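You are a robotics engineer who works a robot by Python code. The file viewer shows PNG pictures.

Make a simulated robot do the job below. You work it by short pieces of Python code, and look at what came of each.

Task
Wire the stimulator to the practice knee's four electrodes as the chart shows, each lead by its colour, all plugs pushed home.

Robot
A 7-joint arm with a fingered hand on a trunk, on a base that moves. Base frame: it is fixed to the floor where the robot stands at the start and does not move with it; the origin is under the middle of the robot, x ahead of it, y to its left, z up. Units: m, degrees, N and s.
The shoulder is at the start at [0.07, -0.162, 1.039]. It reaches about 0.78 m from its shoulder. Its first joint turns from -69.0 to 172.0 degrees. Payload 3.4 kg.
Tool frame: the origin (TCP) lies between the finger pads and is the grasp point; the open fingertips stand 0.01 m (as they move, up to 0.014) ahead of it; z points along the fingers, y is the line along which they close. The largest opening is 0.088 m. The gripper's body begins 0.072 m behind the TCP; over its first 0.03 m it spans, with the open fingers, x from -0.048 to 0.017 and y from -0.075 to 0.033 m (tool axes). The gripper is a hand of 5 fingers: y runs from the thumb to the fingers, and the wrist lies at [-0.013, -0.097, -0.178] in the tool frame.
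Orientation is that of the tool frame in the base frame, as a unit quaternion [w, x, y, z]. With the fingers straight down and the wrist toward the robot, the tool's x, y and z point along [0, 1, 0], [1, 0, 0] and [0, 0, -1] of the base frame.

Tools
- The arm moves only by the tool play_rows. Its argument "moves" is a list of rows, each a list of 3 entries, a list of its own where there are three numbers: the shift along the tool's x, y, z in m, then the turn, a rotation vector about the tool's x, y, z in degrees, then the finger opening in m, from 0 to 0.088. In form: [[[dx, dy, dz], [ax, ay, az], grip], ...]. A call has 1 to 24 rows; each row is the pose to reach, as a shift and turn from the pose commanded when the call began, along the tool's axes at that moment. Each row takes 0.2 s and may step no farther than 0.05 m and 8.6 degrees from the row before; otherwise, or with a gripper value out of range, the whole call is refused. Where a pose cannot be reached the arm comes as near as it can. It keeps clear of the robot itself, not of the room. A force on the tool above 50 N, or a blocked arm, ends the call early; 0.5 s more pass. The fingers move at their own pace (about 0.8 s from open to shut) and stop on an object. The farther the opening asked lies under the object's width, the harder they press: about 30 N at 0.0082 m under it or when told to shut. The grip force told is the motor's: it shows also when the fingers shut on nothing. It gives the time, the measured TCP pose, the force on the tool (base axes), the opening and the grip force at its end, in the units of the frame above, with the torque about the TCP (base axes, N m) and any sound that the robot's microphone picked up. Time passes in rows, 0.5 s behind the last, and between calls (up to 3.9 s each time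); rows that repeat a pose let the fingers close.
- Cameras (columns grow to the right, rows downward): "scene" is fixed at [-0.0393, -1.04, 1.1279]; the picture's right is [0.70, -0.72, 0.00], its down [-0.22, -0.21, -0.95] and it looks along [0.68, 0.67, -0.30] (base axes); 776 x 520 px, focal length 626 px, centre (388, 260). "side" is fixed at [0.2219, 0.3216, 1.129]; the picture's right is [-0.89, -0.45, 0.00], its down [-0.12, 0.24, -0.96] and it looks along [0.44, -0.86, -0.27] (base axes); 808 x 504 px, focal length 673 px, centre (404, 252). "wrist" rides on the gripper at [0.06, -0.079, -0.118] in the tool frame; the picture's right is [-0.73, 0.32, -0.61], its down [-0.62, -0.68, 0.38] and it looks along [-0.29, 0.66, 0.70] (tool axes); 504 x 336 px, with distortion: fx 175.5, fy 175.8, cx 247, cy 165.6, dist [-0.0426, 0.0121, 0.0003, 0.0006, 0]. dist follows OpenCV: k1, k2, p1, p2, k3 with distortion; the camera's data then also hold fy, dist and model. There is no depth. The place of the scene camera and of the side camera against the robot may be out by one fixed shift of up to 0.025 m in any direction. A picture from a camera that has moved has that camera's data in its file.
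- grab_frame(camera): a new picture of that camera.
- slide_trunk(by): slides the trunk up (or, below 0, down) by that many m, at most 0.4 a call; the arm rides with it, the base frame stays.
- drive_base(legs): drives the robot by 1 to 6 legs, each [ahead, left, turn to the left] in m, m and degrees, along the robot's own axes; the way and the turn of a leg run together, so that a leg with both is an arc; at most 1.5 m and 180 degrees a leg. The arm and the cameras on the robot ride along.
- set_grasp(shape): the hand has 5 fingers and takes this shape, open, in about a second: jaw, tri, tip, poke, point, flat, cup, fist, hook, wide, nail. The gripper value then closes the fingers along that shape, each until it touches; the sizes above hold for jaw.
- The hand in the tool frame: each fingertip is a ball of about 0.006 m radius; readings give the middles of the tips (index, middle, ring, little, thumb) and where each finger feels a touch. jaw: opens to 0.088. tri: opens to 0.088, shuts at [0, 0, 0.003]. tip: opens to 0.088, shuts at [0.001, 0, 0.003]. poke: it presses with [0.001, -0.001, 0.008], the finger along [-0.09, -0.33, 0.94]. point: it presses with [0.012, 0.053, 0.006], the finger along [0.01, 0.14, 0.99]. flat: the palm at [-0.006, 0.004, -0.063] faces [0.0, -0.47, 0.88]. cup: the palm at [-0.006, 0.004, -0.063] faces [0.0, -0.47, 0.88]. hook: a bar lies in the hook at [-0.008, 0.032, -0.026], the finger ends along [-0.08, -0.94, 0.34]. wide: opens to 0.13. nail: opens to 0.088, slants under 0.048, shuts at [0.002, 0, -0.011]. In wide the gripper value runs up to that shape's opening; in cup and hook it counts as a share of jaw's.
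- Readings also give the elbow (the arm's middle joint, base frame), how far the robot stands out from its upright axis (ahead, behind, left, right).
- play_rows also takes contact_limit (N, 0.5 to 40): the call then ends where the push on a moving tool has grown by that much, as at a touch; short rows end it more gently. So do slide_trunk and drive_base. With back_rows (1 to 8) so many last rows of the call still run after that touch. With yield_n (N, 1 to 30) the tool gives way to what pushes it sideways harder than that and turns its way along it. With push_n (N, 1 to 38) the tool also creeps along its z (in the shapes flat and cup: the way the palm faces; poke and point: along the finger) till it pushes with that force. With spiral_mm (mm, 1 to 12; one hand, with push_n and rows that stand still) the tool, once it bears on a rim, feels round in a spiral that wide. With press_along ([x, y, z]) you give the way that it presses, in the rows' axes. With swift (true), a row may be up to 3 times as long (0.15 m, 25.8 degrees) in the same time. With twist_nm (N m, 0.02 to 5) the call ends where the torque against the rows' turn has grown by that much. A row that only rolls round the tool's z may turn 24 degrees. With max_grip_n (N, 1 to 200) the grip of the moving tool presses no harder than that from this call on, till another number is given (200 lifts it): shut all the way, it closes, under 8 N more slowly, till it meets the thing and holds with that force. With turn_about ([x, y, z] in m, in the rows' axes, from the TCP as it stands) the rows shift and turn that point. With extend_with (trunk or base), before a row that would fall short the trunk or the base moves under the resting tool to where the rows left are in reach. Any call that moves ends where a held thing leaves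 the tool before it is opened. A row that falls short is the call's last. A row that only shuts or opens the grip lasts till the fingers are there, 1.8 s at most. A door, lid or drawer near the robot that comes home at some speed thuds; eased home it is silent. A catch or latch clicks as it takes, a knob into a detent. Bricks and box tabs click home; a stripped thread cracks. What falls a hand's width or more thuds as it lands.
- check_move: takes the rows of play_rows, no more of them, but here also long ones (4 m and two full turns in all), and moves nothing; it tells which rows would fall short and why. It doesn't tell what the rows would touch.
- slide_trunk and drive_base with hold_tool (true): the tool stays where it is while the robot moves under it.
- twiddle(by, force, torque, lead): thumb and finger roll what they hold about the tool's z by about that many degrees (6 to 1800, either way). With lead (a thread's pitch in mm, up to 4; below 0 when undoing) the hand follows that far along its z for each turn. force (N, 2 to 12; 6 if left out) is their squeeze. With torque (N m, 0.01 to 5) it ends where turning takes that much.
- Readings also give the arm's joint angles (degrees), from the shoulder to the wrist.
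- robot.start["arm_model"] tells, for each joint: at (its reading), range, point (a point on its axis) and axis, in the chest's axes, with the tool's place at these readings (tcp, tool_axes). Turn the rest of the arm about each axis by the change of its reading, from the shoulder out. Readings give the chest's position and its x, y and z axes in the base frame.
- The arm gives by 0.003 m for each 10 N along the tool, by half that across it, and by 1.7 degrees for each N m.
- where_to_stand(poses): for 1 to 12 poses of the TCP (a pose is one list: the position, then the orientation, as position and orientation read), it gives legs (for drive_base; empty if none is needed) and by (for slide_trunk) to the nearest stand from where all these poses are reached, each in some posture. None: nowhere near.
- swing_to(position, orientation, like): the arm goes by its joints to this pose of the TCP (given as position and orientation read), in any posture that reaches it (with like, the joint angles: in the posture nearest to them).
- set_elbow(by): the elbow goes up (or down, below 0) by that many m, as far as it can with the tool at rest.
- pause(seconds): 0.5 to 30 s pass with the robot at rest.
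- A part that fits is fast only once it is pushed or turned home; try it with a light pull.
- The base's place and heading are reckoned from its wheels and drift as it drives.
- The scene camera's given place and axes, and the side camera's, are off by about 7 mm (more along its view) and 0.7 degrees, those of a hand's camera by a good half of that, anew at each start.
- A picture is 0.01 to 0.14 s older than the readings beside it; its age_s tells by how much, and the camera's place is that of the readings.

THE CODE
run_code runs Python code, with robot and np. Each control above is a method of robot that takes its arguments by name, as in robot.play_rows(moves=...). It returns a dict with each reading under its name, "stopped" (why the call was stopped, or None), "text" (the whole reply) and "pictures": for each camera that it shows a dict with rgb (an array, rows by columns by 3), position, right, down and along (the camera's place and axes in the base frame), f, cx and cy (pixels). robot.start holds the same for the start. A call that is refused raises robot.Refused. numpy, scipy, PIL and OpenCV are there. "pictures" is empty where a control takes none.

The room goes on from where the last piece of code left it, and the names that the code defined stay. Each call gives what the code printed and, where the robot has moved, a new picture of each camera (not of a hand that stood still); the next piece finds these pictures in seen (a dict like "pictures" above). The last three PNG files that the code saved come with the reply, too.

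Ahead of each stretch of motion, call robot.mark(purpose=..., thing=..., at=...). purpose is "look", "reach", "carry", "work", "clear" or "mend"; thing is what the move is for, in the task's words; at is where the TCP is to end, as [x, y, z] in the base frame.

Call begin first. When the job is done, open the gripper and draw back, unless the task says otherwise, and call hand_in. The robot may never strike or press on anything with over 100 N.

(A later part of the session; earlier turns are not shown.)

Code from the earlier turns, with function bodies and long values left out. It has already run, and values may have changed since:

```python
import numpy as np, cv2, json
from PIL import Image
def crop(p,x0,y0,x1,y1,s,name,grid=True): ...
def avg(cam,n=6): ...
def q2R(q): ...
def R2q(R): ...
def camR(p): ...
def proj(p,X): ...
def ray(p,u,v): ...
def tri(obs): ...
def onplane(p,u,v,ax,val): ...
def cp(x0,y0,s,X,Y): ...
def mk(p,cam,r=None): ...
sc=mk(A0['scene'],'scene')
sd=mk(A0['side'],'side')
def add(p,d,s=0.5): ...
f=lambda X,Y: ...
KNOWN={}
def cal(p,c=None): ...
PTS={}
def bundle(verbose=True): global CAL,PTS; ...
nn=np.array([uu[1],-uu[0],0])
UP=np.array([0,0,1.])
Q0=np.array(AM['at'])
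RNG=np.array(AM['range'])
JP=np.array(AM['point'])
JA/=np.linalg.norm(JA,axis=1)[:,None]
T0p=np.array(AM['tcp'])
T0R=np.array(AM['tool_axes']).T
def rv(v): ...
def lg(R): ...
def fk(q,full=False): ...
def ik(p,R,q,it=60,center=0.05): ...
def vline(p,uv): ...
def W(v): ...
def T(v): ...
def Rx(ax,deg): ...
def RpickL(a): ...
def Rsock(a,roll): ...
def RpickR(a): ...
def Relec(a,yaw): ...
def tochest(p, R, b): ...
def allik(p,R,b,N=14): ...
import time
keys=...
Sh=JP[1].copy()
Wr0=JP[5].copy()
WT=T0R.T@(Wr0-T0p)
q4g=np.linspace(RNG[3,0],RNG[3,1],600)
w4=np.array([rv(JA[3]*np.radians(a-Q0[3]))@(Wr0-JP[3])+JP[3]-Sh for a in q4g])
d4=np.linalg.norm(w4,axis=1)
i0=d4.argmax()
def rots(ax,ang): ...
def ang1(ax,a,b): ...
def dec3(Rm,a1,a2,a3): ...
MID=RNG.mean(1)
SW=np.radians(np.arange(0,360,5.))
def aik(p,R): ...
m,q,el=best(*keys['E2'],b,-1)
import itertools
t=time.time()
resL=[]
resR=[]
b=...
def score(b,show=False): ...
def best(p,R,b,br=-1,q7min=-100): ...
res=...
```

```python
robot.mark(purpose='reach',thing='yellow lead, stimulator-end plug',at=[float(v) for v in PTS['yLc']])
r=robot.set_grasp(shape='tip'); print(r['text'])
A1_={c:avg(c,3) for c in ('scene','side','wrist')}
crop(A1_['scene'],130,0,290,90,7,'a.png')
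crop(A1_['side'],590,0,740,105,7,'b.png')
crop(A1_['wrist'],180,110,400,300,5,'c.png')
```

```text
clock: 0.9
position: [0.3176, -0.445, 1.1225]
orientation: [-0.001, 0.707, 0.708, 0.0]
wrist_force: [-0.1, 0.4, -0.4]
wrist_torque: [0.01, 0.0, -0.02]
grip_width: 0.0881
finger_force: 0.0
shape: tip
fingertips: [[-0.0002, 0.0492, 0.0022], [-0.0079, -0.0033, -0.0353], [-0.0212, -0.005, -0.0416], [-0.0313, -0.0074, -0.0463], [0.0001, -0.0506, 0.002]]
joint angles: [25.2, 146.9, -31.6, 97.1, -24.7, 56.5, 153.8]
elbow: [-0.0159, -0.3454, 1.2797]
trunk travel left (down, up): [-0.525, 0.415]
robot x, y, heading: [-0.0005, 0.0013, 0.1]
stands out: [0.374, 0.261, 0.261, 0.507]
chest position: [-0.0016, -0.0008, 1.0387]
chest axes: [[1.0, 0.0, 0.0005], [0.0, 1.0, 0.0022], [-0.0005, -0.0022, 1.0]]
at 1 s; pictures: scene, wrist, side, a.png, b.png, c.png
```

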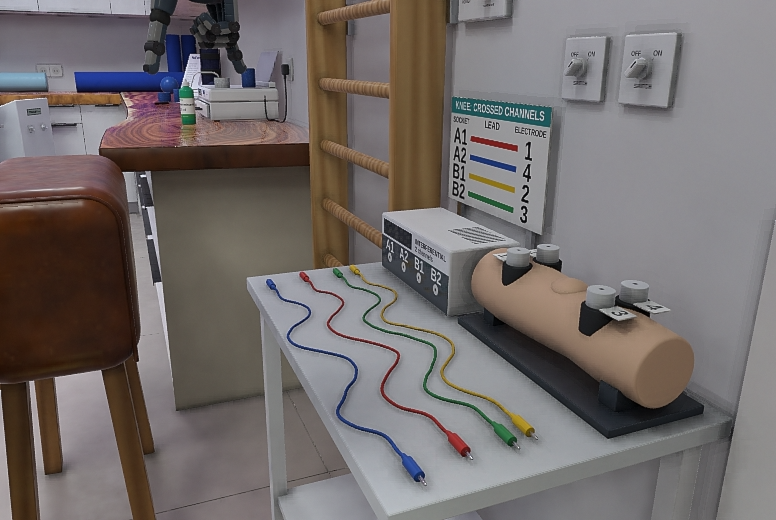

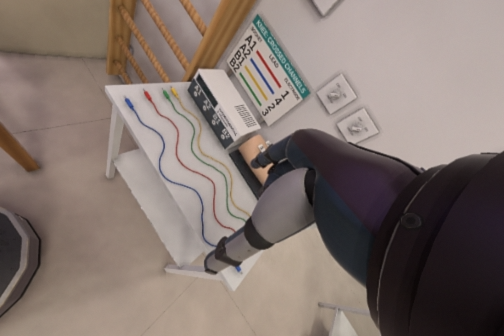

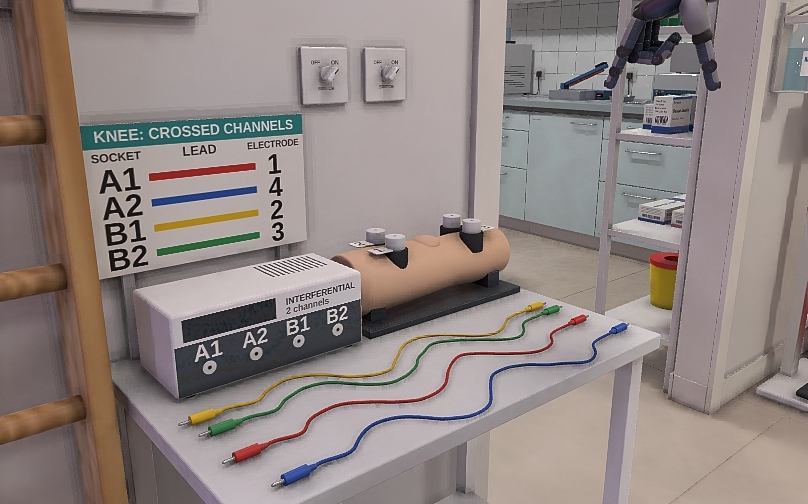

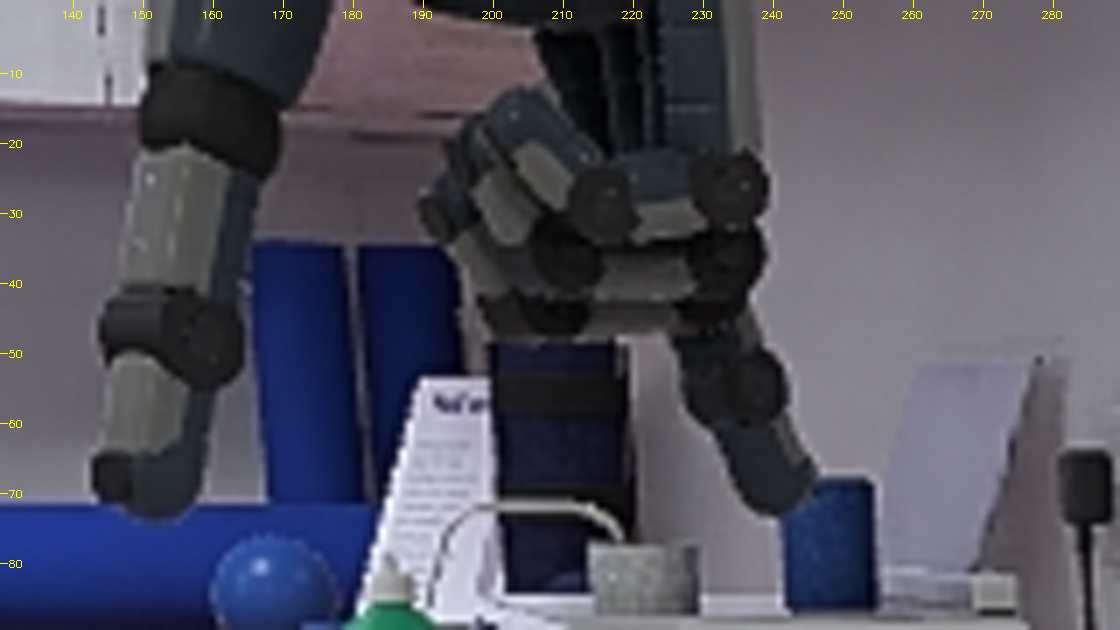

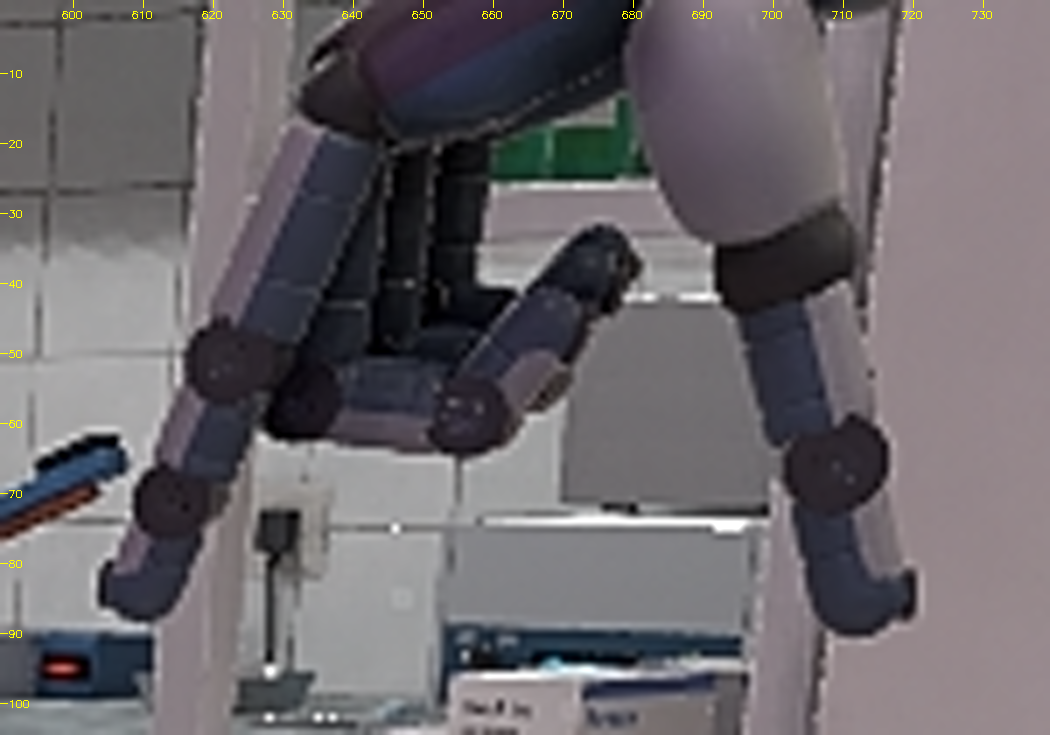

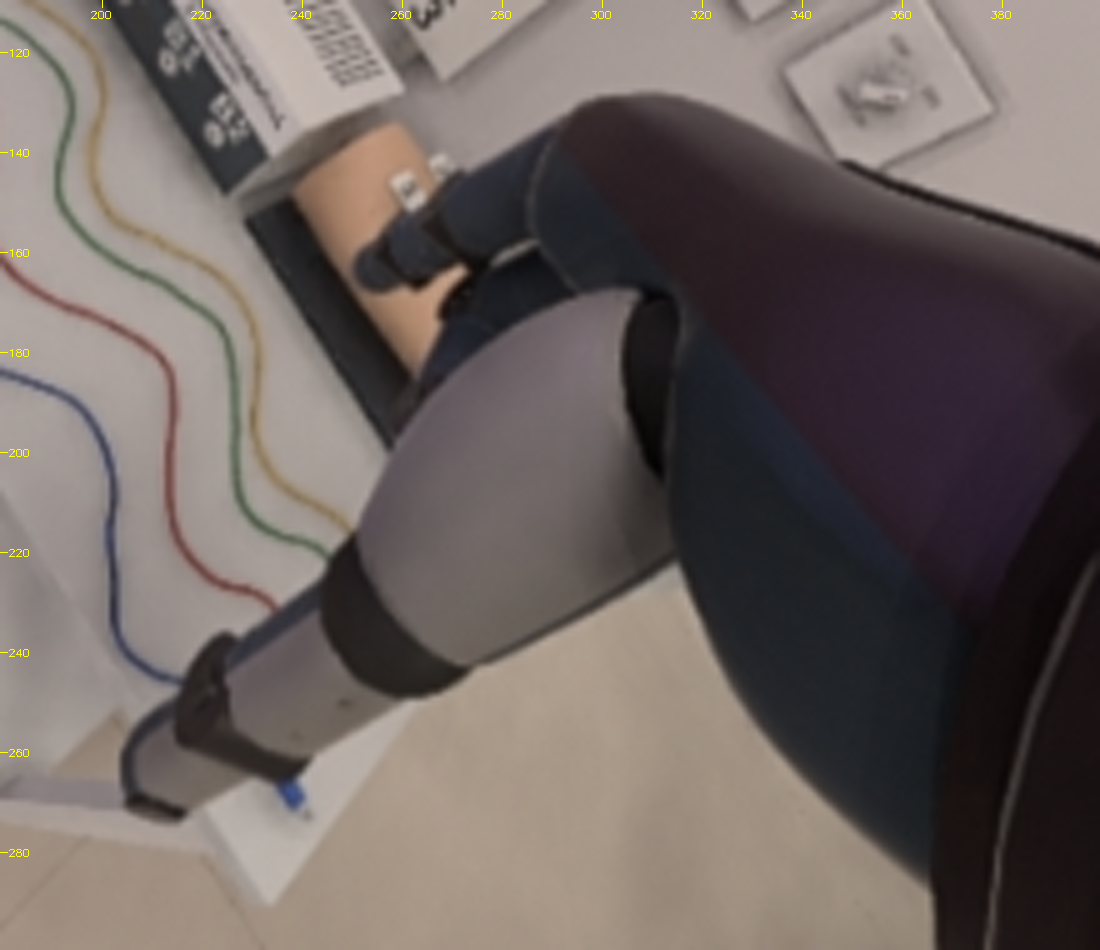

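```python
aL=30; aR=43
def score(b,show=False,which='LR'):
    ms=[];L=[]
    if 'L' in which:
        L+=[('bL',PTS['bLc'],[RpickL(aL)]),('yL',PTS['yLc'],[RpickL(aL)])]
        L+=[(k,PTS[k]-0.013*nn,[Rsock(aL,r) for r in rs]) for k,rs in(('A1',(35,45)),('A2',(35,)),('B2',(35,45)))]
    if 'R' in which:
        L+=[('bR',PTS['bRc'],[RpickR(aR)]),('yR',PTS['yRc'],[RpickR(aR)])]
        L+=[(k,PTS[k]+0.015*UP,[Relec(aR,y) for y in(-50,-35,-20)]) for k in('E2','E3','E4')]
    for k,p,Rs in L:
        rr=[best(p,R,b,-1) for R in Rs]; ms.append(max(r[0] for r in rr))
        if show:
            for i,r in enumerate(rr): print(k,i,round(r[0]),None if r[1] is None else (np.round(r[1]),np.round(r[2],2)))
        elif ms[-1]<5: break
    return min(ms)
for wh in('L','LR'):
    res=sorted([(float(round(score(b,False,wh),1)),b) for b in itertools.product((0.1,0.16,0.22,0.28),(-0.15,-0.1,-0.05,0.0),(-20,-10,0,10,20),(1.06,1.12,1.18,1.24,1.3,1.34))],reverse=True)
    for r_ in res[:12]: print(wh,r_)
score(res[0][1],True)
```

```text
L (28.2, (0.22, 0.0, 20, 1.34))
L (26.7, (0.16, 0.0, 20, 1.3))
L (23.5, (0.1, 0.0, 20, 1.18))
L (23.0, (0.22, -0.05, 20, 1.34))
L (22.9, (0.28, 0.0, 20, 1.34))
L (22.0, (0.28, 0.0, 10, 1.34))
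L (21.0, (0.1, 0.0, 20, 1.24))
L (20.9, (0.22, 0.0, 10, 1.34))
L (20.8, (0.28, -0.05, 20, 1.34))
L (19.8, (0.1, -0.05, 20, 1.18))
L (19.5, (0.16, -0.05, 20, 1.3))
L (19.4, (0.22, 0.0, 0, 1.3))
LR (15.0, (0.16, -0.15, 20, 1.24))
LR (13.7, (0.22, -0.1, 20, 1.3))
LR (12.8, (0.22, -0.15, 20, 1.3))
LR (11.7, (0.28, -0.05, 20, 1.3))
LR (11.3, (0.28, -0.1, 20, 1.34))
LR (11.0, (0.28, -0.05, 10, 1.3))
LR (10.5, (0.22, -0.1, 10, 1.3))
LR (9.9, (0.28, -0.1, 20, 1.3))
LR (7.7, (0.28, -0.05, 10, 1.34))
LR (7.2, (0.28, -0.05, 0, 1.3))
LR (6.4, (0.22, -0.05, 0, 1.24))
LR (6.2, (0.1, -0.15, 10, 1.06))
bL 0 33 (array([  1.,  12., -19.,  90., -16., -48.,  84.]), array([ 0.1 , -0.21, -0.3 ]))
yL 0 26 (array([ 29.,   6.,   6.,  46.,   1., -29.,  46.]), array([ 0.25, -0.2 , -0.25]))
A1 0 3 (array([ 48.,   6.,   3.,  23., -20., -58., 153.]), array([ 0.32, -0.19, -0.18]))
A1 1 19 (array([ 40.,   8.,   5.,  39.,  -9., -58., 148.]), array([ 0.29, -0.2 , -0.22]))
A2 0 15 (array([ 35.,   4.,  22.,  51., -25., -66., 136.]), array([ 0.27, -0.19, -0.24]))
B2 0 14 (array([ 27.,   2.,  45.,  70., -23., -67., 110.]), array([ 0.23, -0.19, -0.27]))
B2 1 19 (array([ 12.,  38.,  -8.,  71.,  26., -62., 152.]), array([ 0.15, -0.34, -0.24]))
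bR 0 34 (array([-32.,  12.,  42.,  91., -23., -44.,  16.]), array([-0.07, -0.24, -0.26]))
yR 0 43 (array([ -1.,  21.,  51.,  63., -29., -37.,  -2.]), array([ 0.08, -0.29, -0.28]))
E2 0 44 (array([  6.,  58.,  -8.,  67.,  10., -37., 125.]), array([ 0.11, -0.42, -0.16]))
E2 1 40 (array([ 16.,  34.,  41.,  60.,  32., -40.,  38.]), array([ 0.16, -0.35, -0.23]))
E2 2 24 (array([ 21.,  41.,  41.,  44.,  56., -45.,   7.]), array([ 0.17, -0.38, -0.2 ]))
E3 0 43 (array([-23.,  52.,  34.,  63.,  41., -23.,  79.]), array([ 0.02, -0.41, -0.17]))
E3 1 28 (array([  3.,  43.,  63.,  48.,  58., -47.,   7.]), array([ 0.09, -0.39, -0.21]))
E3 2 -99 None
E4 0 20 (array([ 12.,  46.,  52.,  40.,  40., -32.,  30.]), array([ 0.13, -0.4 , -0.19]))
E4 1 -99 None
E4 2 -99 None
at 1 s; pictures: none, as the robot has not moved
```

```python
res=[]
for nb,ub,ps in itertools.product((0.16,0.2,0.24,0.28),(-0.09,-0.06,-0.03,0.0),(0,10,20,30)):
    sL=max((score((nb,ub,ps,z),False,'L'),z) for z in(1.22,1.26,1.3,1.34,1.37))
    sR=max((score((nb,ub,ps,z),False,'R'),z) for z in(1.06,1.12,1.18,1.24))
    res.append((round(float(min(sL[0],sR[0])),1),(nb,ub,ps),round(sL[0]),sL[1],round(sR[0]),sR[1]))
res.sort(reverse=True)
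for r_ in res[:15]: print(r_)
r_=res[0]; score(r_[1]+(r_[3],),True,'L'); score(r_[1]+(r_[5],),True,'R')
```

```text
(26.5, (0.24, 0.0, 10), 27, 1.34, 32, 1.12)
(25.8, (0.24, 0.0, 20), 26, 1.34, 28, 1.12)
(25.5, (0.24, -0.03, 20), 25, 1.34, 26, 1.18)
(24.5, (0.24, -0.06, 20), 25, 1.34, 27, 1.24)
(24.0, (0.28, -0.03, 20), 26, 1.37, 24, 1.24)
(23.9, (0.28, 0.0, 20), 29, 1.37, 24, 1.06)
(23.5, (0.24, -0.03, 10), 24, 1.34, 30, 1.12)
(23.2, (0.28, 0.0, 10), 23, 1.37, 28, 1.18)
(22.5, (0.24, 0.0, 30), 26, 1.34, 22, 1.06)
(22.1, (0.2, 0.0, 0), 23, 1.3, 22, 1.06)
(22.0, (0.16, -0.09, 30), 22, 1.3, 23, 1.06)
(21.9, (0.24, -0.09, 20), 22, 1.34, 25, 1.24)
(21.7, (0.2, -0.06, 30), 22, 1.34, 24, 1.12)
(21.4, (0.2, -0.03, 30), 26, 1.34, 21, 1.06)
(21.3, (0.2, 0.0, 10), 21, 1.3, 22, 1.06)
bL 0 48 (array([ -9.,  25., -39.,  81., -41., -31., 123.]), array([ 0.05, -0.27, -0.29]))
yL 0 29 (array([ 25.,  28., -66.,  49., -31., -17., 142.]), array([ 0.2 , -0.28, -0.25]))
A1 0 22 (array([ 20.,   7.,  -4.,  52., -12., -56., 150.]), array([ 0.2 , -0.2 , -0.28]))
A1 1 30 (array([ 16.,   7.,   3.,  55.,  -3., -50., 141.]), array([ 0.18, -0.2 , -0.29]))
A2 0 27 (array([ 13.,   4.,  16.,  61., -14., -54., 131.]), array([ 0.17, -0.19, -0.29]))
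B2 0 31 (array([  1.,  29.,  -2.,  65.,  13., -50., 140.]), array([ 0.11, -0.31, -0.27]))
B2 1 38 (array([ -0.,  32.,  -2.,  62.,  29., -42., 134.]), array([ 0.1 , -0.32, -0.26]))
bR 0 32 (array([-34.,  10.,  71., 104.,  19., -47., -37.]), array([-0.09, -0.24, -0.25]))
yR 0 37 (array([-18.,  97., -58.,  88.,   0., -44., 105.]), array([ 0.09, -0.47,  0.01]))
E2 0 36 (array([-30.,  65.,  33.,  92.,  34., -44., 103.]), array([ 0.03, -0.45, -0.11]))
E2 1 49 (array([ 69.,  98., -97.,  83.,  50.,  -8., 112.]), array([ 0.05, -0.47,  0.  ]))
E2 2 42 (array([-24.,  69.,  31.,  69., 101., -37.,  24.]), array([ 0.05, -0.45, -0.1 ]))
E3 0 41 (array([ 31., 106., -89.,  71., -97., -15., -78.]), array([ 0.04, -0.46,  0.05]))
E3 1 33 (array([-33., 104., -58.,  53., -98., -48., -57.]), array([ 0.11, -0.47,  0.03]))
E3 2 -99 None
E4 0 34 (array([-30.,  68.,  44.,  54.,  83., -32.,  43.]), array([ 0.04, -0.45, -0.1 ]))
E4 1 4 (array([ 18.,  67.,  54.,  24.,  66., -59.,  -5.]), array([ 0.12, -0.45, -0.09]))
E4 2 -99 None
at 1 s; pictures: none, as the robot has not moved
```

```python
bL_=(0.24,-0.04,18,1.33)
score(bL_,True,'L')
def tow(X,b): return T(W([b[0],b[1],b[3]])+Rx(UP,b[2])@X)
ppre=PTS['yLc']+0.07*UP-0.01*nn
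rr=aik(*tochest(ppre,RpickL(aL),bL_)); q,m,el=rr
ok=(m>10)&(q[:,5]<0)
for a,b_,c in zip(q[ok],m[ok],el[ok]): print(np.round(a),round(b_),np.round(c,2))
qs=np.array(r['joint angles'])
qg=q[ok][np.abs(q[ok][:,2]+20).argmin()]
for s in np.linspace(0,1,11):
    P,Rm,ps,ax=fk(qs+(qg-qs)*s); print(round(s,1),np.round(tow(P,bL_),3),np.round(tow(ps[5],bL_),3),np.round(tow(ps[3],bL_),2))
```

```text
bL 0 45 (array([-12.,  23., -34.,  84., -40., -36., 122.]), array([ 0.03, -0.27, -0.29]))
yL 0 35 (array([ 20.,  31., -57.,  55., -24., -22., 135.]), array([ 0.18, -0.3 , -0.25]))
A1 0 22 (array([ 18.,   5.,   8.,  57., -17., -59., 148.]), array([ 0.19, -0.19, -0.28]))
A1 1 28 (array([ 14.,   6.,  11.,  60.,  -6., -53., 143.]), array([ 0.17, -0.2 , -0.29]))
A2 0 22 (array([ 11.,   5.,  19.,  66., -15., -59., 135.]), array([ 0.16, -0.2 , -0.3 ]))
B2 0 26 (array([ -5.,  26.,   8.,  72.,  10., -55., 142.]), array([ 0.08, -0.3 , -0.28]))
B2 1 34 (array([ -7.,  29.,   9.,  70.,  24., -47., 138.]), array([ 0.06, -0.31, -0.27]))
[  1.   4.  12.  81.   9. -37.  37.] 27 [ 0.11 -0.19 -0.31]
[  2.   1.  16.  81.  10. -38.  31.] 24 [ 0.11 -0.17 -0.31]
[  3.  -2.  20.  81.  10. -38.  25.] 21 [ 0.11 -0.16 -0.31]
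[  4.  -5.  24.  81.  11. -39.  20.] 18 [ 0.12 -0.15 -0.31]
[  5.  -7.  28.  81.  12. -40.  14.] 16 [ 0.12 -0.13 -0.3 ]
[  7. -10.  32.  81.  12. -40.   9.] 13 [ 0.13 -0.12 -0.3 ]
[  9. -13.  37.  81.  13. -41.   4.] 10 [ 0.14 -0.11 -0.3 ]
[  45.   46. -101.   81.  -13.  -42.  158.] 14 [ 0.23 -0.36 -0.17]
[ 40.  47. -94.  81. -13. -41. 153.] 19 [ 0.22 -0.36 -0.18]
[ 36.  47. -87.  81. -12. -40. 147.] 25 [ 0.21 -0.36 -0.19]
[ 32.  46. -80.  81. -12. -40. 142.] 30 [ 0.2  -0.36 -0.2 ]
[ 27.  46. -73.  81. -11. -39. 137.] 35 [ 0.19 -0.36 -0.2 ]
[ 23.  44. -66.  81. -11. -38. 131.] 41 [ 0.18 -0.36 -0.21]
[ 20.  43. -59.  81. -10. -38. 126.] 43 [ 0.17 -0.35 -0.22]
[ 16.  41. -53.  81.  -9. -37. 120.] 44 [ 0.16 -0.35 -0.23]
[ 13.  40. -47.  81.  -8. -37. 114.] 44 [ 0.15 -0.34 -0.24]
[ 11.  37. -41.  81.  -7. -36. 108.] 45 [ 0.14 -0.33 -0.25]
[  8.  35. -36.  81.  -5. -36. 102.] 45 [ 0.13 -0.32 -0.26]
[  6.  33. -31.  81.  -4. -35.  97.] 46 [ 0.12 -0.31 -0.26]
[  5.  30. -26.  81.  -3. -35.  90.] 46 [ 0.12 -0.3  -0.27]
[  3.  27. -21.  81.  -1. -35.  84.] 46 [ 0.11 -0.29 -0.28]
[  2.  24. -17.  81.  -0. -35.  78.] 46 [ 0.11 -0.28 -0.28]
[  1.  22. -13.  81.   1. -35.  72.] 45 [ 0.11 -0.27 -0.29]
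[  1.  19.  -8.  81.   3. -35.  66.] 42 [ 0.1  -0.25 -0.29]
[  1.  16.  -4.  81.   4. -35.  60.] 39 [ 0.1  -0.24 -0.3 ]
[  0.  13.  -0.  81.   5. -36.  54.] 36 [ 0.1  -0.23 -0.3 ]
[  1.  10.   4.  81.   7. -36.  48.] 33 [ 0.1  -0.21 -0.3 ]
[  1.   7.   8.  81.   8. -37.  42.] 30 [ 0.1  -0.2  -0.31]
0.0 [ 0.771 -0.159  1.414] [ 0.706 -0.233  1.592] [ 0.45 -0.3   1.57]
0.1 [ 0.817 -0.125  1.377] [ 0.753 -0.234  1.536] [ 0.51 -0.32  1.53]
0.2 [ 0.857 -0.092  1.336] [ 0.791 -0.228  1.471] [ 0.55 -0.33  1.49]
0.3 [ 0.889 -0.061  1.292] [ 0.818 -0.216  1.401] [ 0.59 -0.34  1.43]
0.4 [ 0.915 -0.034  1.241] [ 0.833 -0.198  1.327] [ 0.61 -0.33  1.37]
0.5 [ 0.932 -0.01   1.182] [ 0.835 -0.174  1.253] [ 0.63 -0.32  1.31]
0.6 [0.937 0.011 1.115] [ 0.824 -0.144  1.181] [ 0.63 -0.3   1.25]
0.7 [0.925 0.032 1.039] [ 0.801 -0.11   1.113] [ 0.62 -0.28  1.19]
0.8 [0.894 0.055 0.96 ] [ 0.766 -0.072  1.052] [ 0.59 -0.25  1.13]
0.9 [0.84  0.082 0.883] [ 0.72  -0.03   1.002] [ 0.56 -0.22  1.09]
1.0 [0.763 0.114 0.816] [0.666 0.014 0.963] [ 0.52 -0.18  1.05]
at 1 s; pictures: none, as the robot has not moved
```

```python
def show(r,keys=('stopped','clock','position','wrist_force','grip_width','finger_force','joint angles')):
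    print({k:r.get(k) for k in keys})
pre=W([0.745,0.09,0.90])
pc,Rc=tochest(pre,RpickL(aL),bL_)
q,m,el=aik(pc,Rc); ok=(m>10)&(q[:,5]<0); qg=q[ok][np.abs(q[ok][:,2]+8).argmin()]; print(qg)
for s in np.linspace(0,1,6):
    P,Rm,ps,ax=fk(qs+(qg-qs)*s); print(round(s,1),np.round(tow(P,(0,0,0,1.33)),3))
robot.mark(purpose='reach',thing='yellow lead, stimulator-end plug',at=[float(v) for v in PTS['yLc']])
r=robot.slide_trunk(by=0.29); show(r); print(r['chest position'])
r=robot.swing_to(position=[float(v) for v in pc+np.array(r['chest position'])],orientation=[float(v) for v in R2q(Rc)],like=[float(v) for v in qg]); print(r['text'])
```

```text
[ -6.1003  28.5802  -8.9188 105.8761   6.0028 -51.8915  73.6943]
0.0 [ 0.468 -0.277  1.414]
0.2 [ 0.565 -0.205  1.331]
0.4 [ 0.624 -0.145  1.252]
0.6 [ 0.649 -0.111  1.154]
0.8 [ 0.62  -0.084  1.026]
1.0 [ 0.52  -0.032  0.9  ]
{'stopped': None, 'clock': 5.0, 'position': [0.3189, -0.446, 1.4105], 'wrist_force': [1.3, 0.4, -0.4], 'grip_width': 0.0881, 'finger_force': 0.1, 'joint angles': [25.0, 146.9, -31.6, 97.1, -24.5, 56.4, 153.7]}
[-0.0006, -0.003, 1.3289]
clock: 9.4
position: [0.4646, -0.2394, 0.899]
orientation: [-0.107, 0.881, 0.397, 0.235]
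wrist_force: [0.7, -0.5, -0.1]
wrist_torque: [-0.01, -0.01, 0.02]
grip_width: 0.0881
finger_force: 0.1
shape: tip
fingertips: [[-0.0002, 0.0492, 0.0022], [-0.0078, -0.003, -0.0385], [-0.0213, -0.0066, -0.0474], [-0.0309, -0.0069, -0.0508], [0.0001, -0.0506, 0.002]]
joint angles: [-6.0, 29.2, -9.3, 106.2, 6.1, -52.4, 74.3]
elbow: [0.0723, -0.3072, 1.0538]
trunk travel left (down, up): [-0.815, 0.125]
robot x, y, heading: [-0.0005, 0.0013, 0.1]
stands out: [0.512, 0.261, 0.261, 0.379]
chest position: [-0.0005, -0.0013, 1.3293]
chest axes: [[1.0, 0.0, 0.0], [0.0, 1.0, 0.0018], [0.0, -0.0018, 1.0]]
at 9 s; pictures: scene, wrist, side
```

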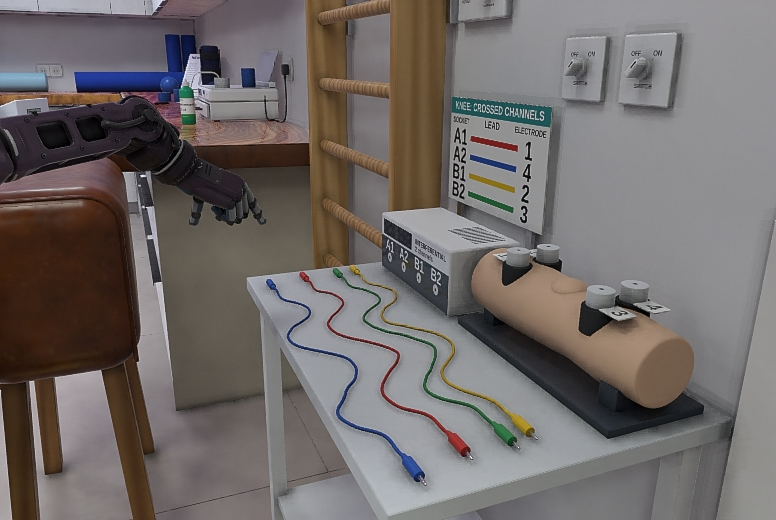

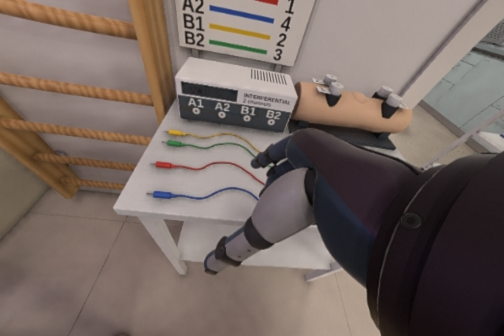

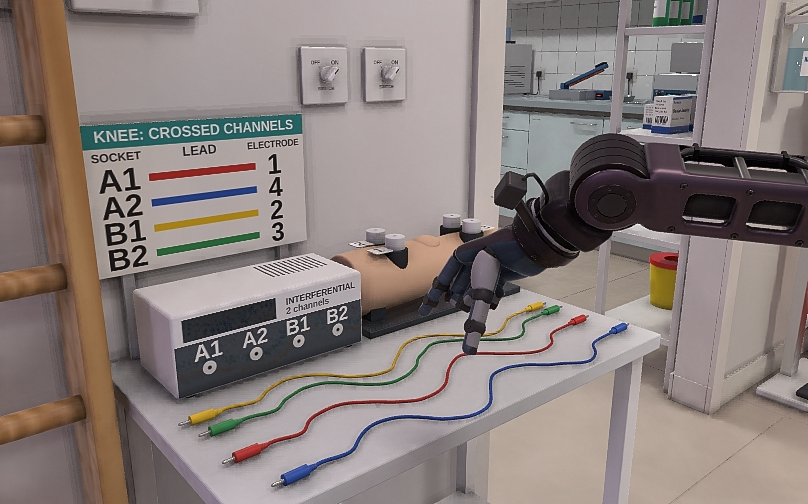

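```python
def snap(n=3):
    rr=robot.grab_frame(camera='wrist')
    o={c:avg(c,n) for c in('scene','side','wrist')}
    return o,rr
def tipsw(r): return np.array(r['position'])+np.array(r['fingertips'])@q2R(r['orientation']).T
A2_,rr=snap(); print(rr.keys())
sc2=mk(A2_['scene'],'scene'); sd2=mk(A2_['side'],'side'); w2=mk(A2_['wrist'],'wrist',r); r2=r
t2=tipsw(r)
def ov(p,pts,box,s,name,rad=None):
    c=crop(p,*box,s,None)
    for X in pts:
        u,v=proj(p,X)[0]; X_=(int(round((u-box[0]+.5)*s)),int(round((v-box[1]+.5)*s)))
        cv2.circle(c,X_,1,(255,0,255),-1)
        if rad: cv2.circle(c,X_,int(rad*p['f']/((X-p['position'])@p['along'])*s),(255,0,255),1)
    if name: Image.fromarray(c).save(name)
    return c
ov(cal(sc2),t2[[0,4]],(175,180,285,235),10,'a.png',0.006)
ov(cal(sd2),t2[[0,4]],(400,280,510,365),10,'b.png',0.006)
ov(cal(w2),list(PTS.values()),(105,0,415,220),5,'c.png')
```

```text
dict_keys(['stopped', 'text', 'taken', 'pictures'])
at 9 s; pictures: a.png, b.png, c.png
```

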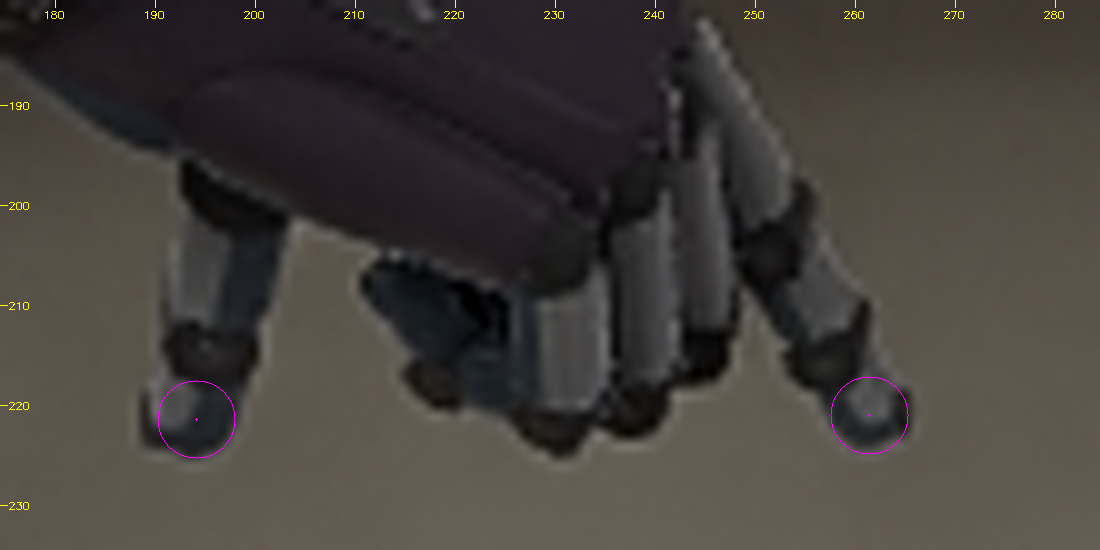

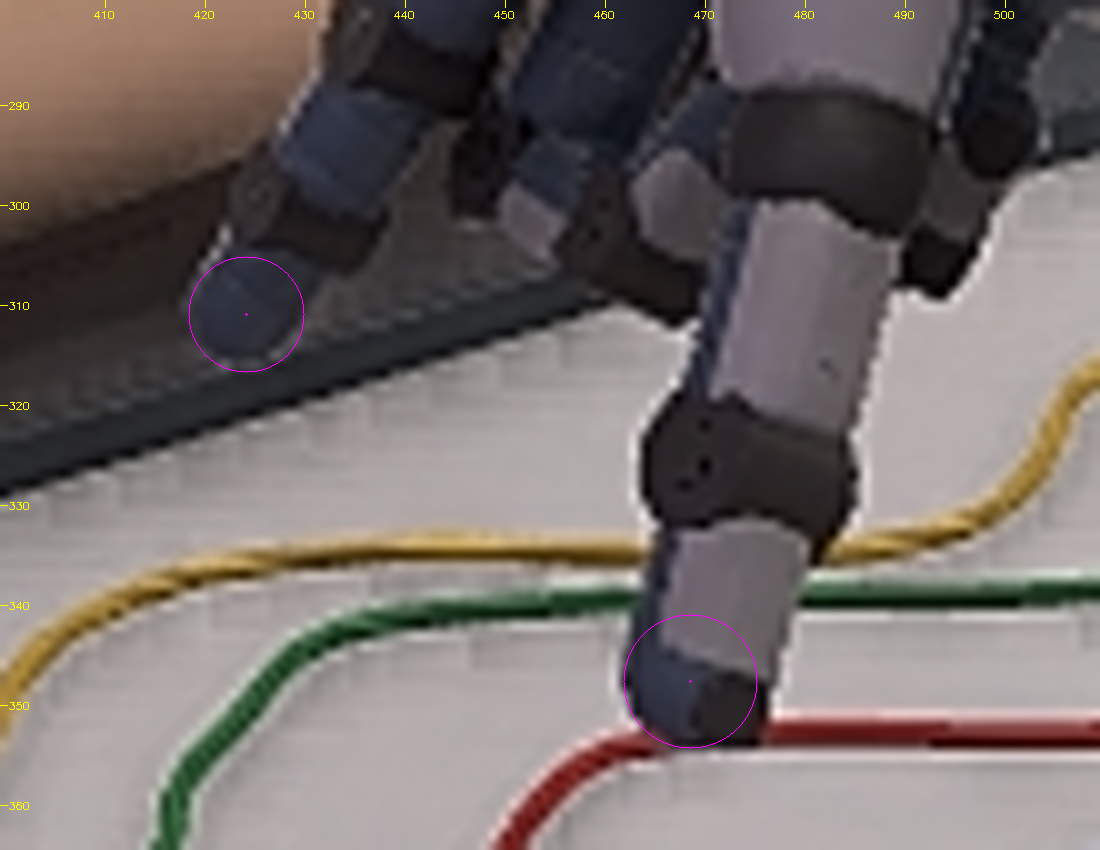

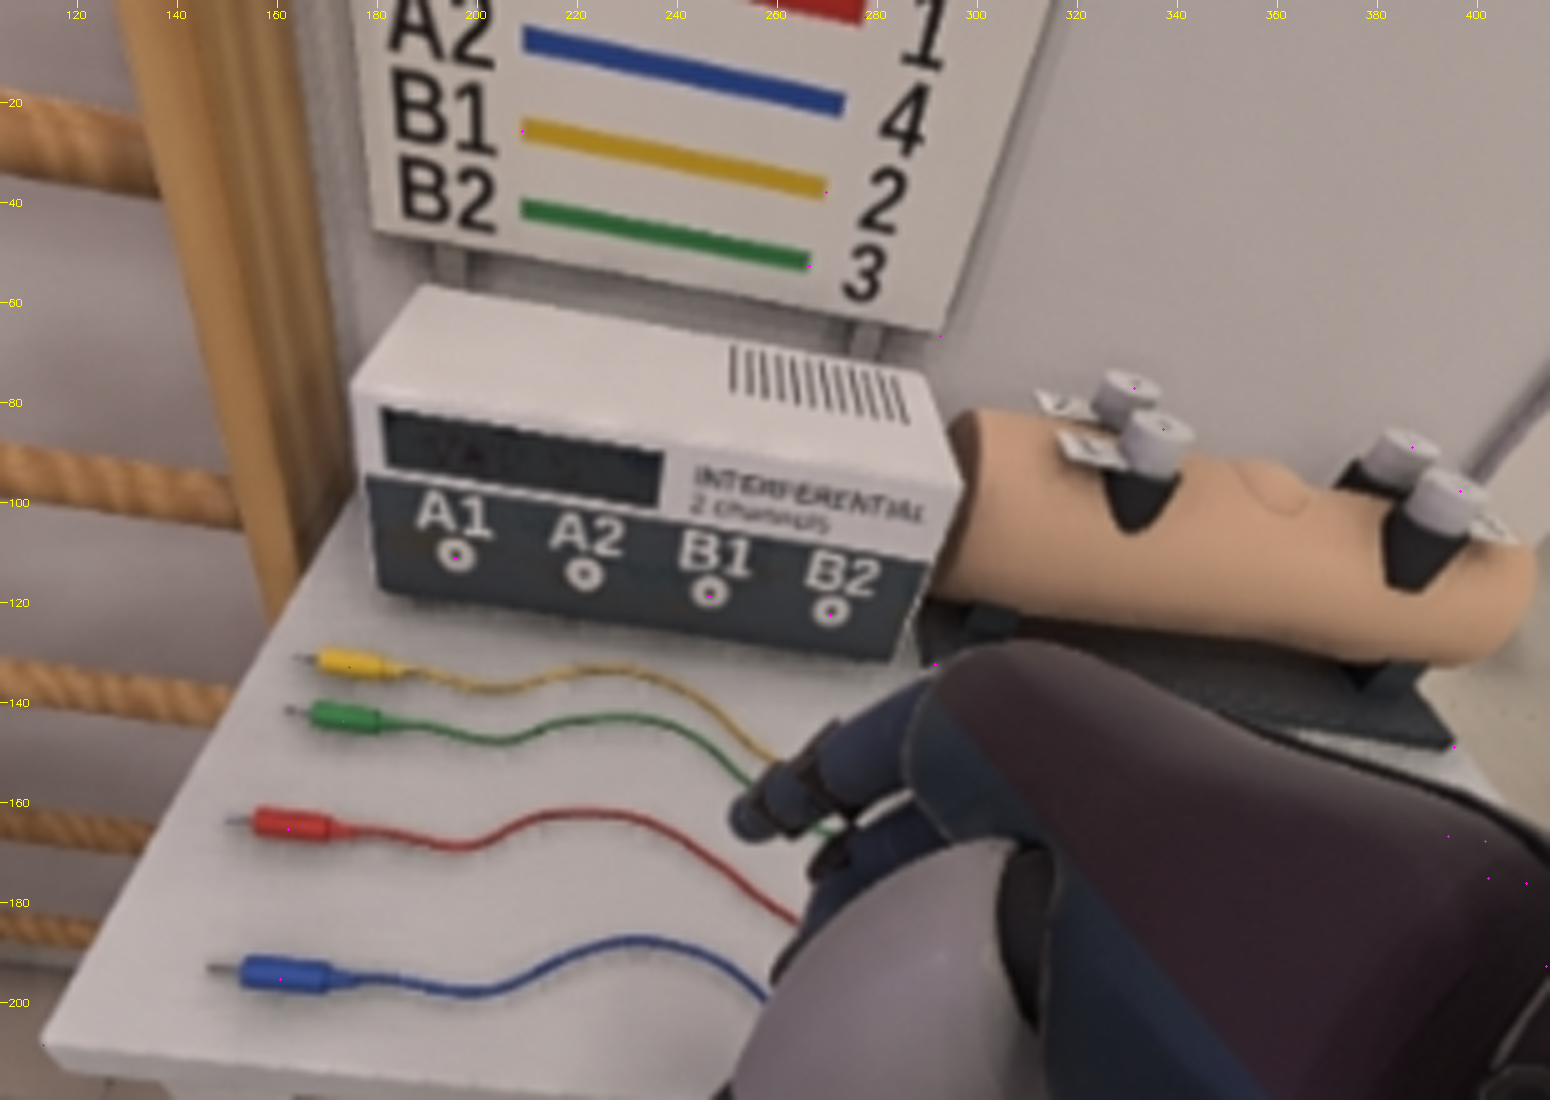

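```python
f=lambda X,Y:cp(105,0,5,X,Y)
add(w2,dict(A1=f(456,554),A2=f(585,574),B1=f(709,592),B2=f(831,610)),0.25)
add(w2,dict(bl=f(523,38),br=f(844,106),yl=f(522,129),yr=f(826,189),gl=f(521,208),gr=f(810,262),cbr=f(940,331),E1=f(1164,425),E2=f(1133,383),E3=f(1460,487),E4=f(1412,443),
   yLc=f(350,663),gLc=f(346,717),rLc=f(292,825),bLc=f(285,974),bLt=f(212,968),rLt=f(230,820),gLt=f(289,710),yLt=f(297,658),tl=f(41,1040),kb2=f(1454,742)),0.5)
KNOWN['fi2']=t2[0];KNOWN['ft2']=t2[4]
add(sc,dict(fi2=cp(175,180,10,868,411),ft2=cp(175,180,10,196,420)),0.6)
add(sd,dict(fi2=cp(400,280,10,244,305),ft2=cp(400,280,10,688,680)),0.7)
add(w2,dict(fi2=f(754,817)),0.8)
sg=bundle(); 
for n in('A1','B2','E1','E4','yLc','bLc','yRc'): print(n,T(PTS[n]),sg[n])
d=Rx(UP,-9)@W([0.24,-0.04,0])/np.sinc(9/180)
print(d)
r=robot.drive_base(legs=[[float(d[0]),float(d[1]),18.0]]); print(r['text'])
```

```text
cost 26.64955568425419 178
[[ 0.0001  0.0059  0.0016]
 [ 0.0005  0.0106 -0.0059]
 [-0.0015 -0.007  -0.003 ]
 [-0.0023  0.0055  0.0015]
 [ 0.008  -0.0079  0.0059]
 [-0.0006  0.0022 -0.0016]
 [ 0.0036  0.0033  0.0013]]
ft0 scene [-1.263   0.0926]
fi0 side [-0.5171 -0.982 ]
ft0 wrist [ 1.031  -1.7528]
fi2 wrist [-0.5092  0.959 ]
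A1 [0.8334 0.0737 0.775 ] [0.0009 0.0006 0.0009]
B2 [ 0.8332 -0.1191  0.7751] [0.0006 0.0007 0.0009]
E1 [ 0.8851 -0.2668  0.8784] [0.0007 0.001  0.0009]
E4 [ 0.9346 -0.4384  0.8786] [0.0008 0.0012 0.0011]
yLc [0.7746 0.1126 0.7457] [0.0011 0.0008 0.0009]
bLc [0.6062 0.0884 0.7455] [0.0008 0.0006 0.0009]
yRc [ 0.763  -0.474   0.7456] [0.0011 0.0013 0.0009]
[ 0.1817 -0.1633  0.    ]
clock: 11.7
position: [0.7211, -0.217, 0.8991]
orientation: [-0.144, 0.808, 0.529, 0.215]
wrist_force: [0.5, 0.0, 0.6]
wrist_torque: [0.0, 0.0, -0.01]
grip_width: 0.0881
finger_force: 0.2
shape: tip
fingertips: [[-0.0002, 0.0492, 0.0022], [-0.0078, -0.003, -0.0385], [-0.0213, -0.0066, -0.0474], [-0.0309, -0.0069, -0.0508], [0.0001, -0.0506, 0.002]]
joint angles: [-6.0, 29.2, -9.3, 106.2, 6.1, -52.3, 74.3]
elbow: [0.367, -0.403, 1.0555]
trunk travel left (down, up): [-0.815, 0.125]
robot x, y, heading: [0.2044, -0.1313, 18.1]
stands out: [0.512, 0.261, 0.261, 0.38]
chest position: [0.2051, -0.1349, 1.3275]
chest axes: [[0.9506, 0.3105, -0.0005], [-0.3105, 0.9506, 0.0022], [0.0011, -0.0019, 1.0]]
at 12 s; pictures: scene, wrist, side
```

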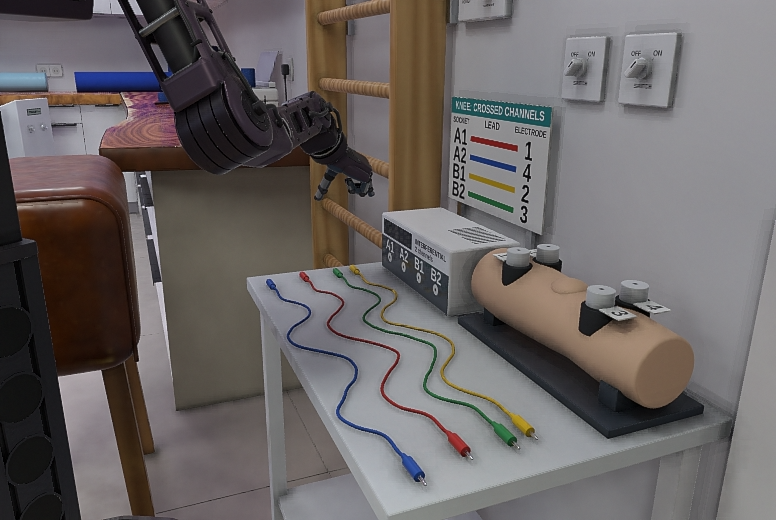

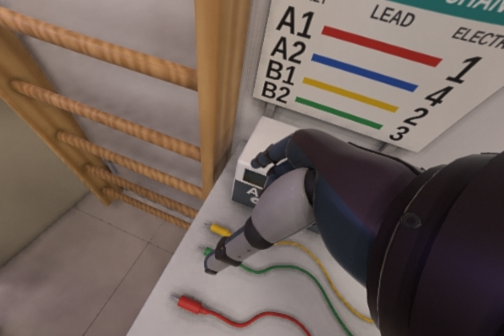

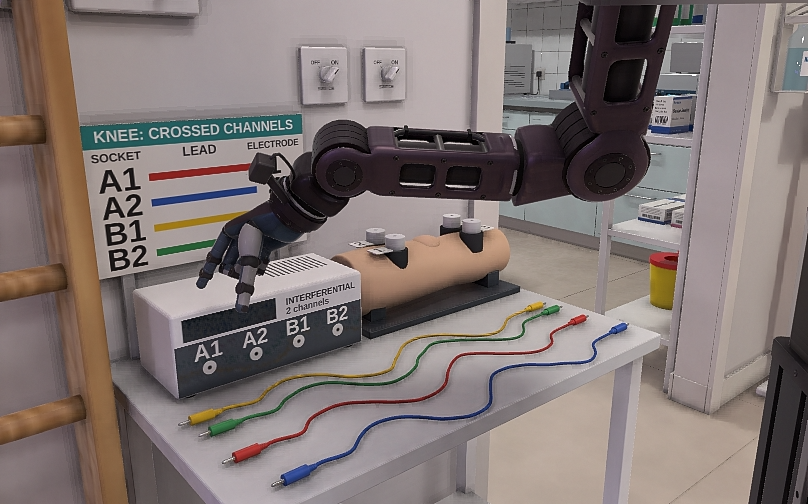

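```python
A3_,rr=snap()
sc3=mk(A3_['scene'],'scene'); sd3=mk(A3_['side'],'side'); w3=mk(A3_['wrist'],'wrist',r); r3=r; t3=tipsw(r)
def pair(ims,name):
    h=max(i.shape[0] for i in ims); Image.fromarray(np.hstack([np.pad(i,((0,h-i.shape[0]),(0,4),(0,0))) for i in ims])).save(name)
pair([ov(cal(sc3),t3[[0,4]],(305,165,385,210),9,None,0.006),ov(cal(sd3),t3[[0,4]],(185,260,265,320),9,None,0.006)],'a.png')
ov(cal(w3),list(PTS.values()),(240,0,504,160),5,'b.png')
ov(cal(w3),list(PTS.values()),(150,170,320,336),6,'c.png')
```

```text
at 12 s; pictures: a.png, b.png, c.png
```

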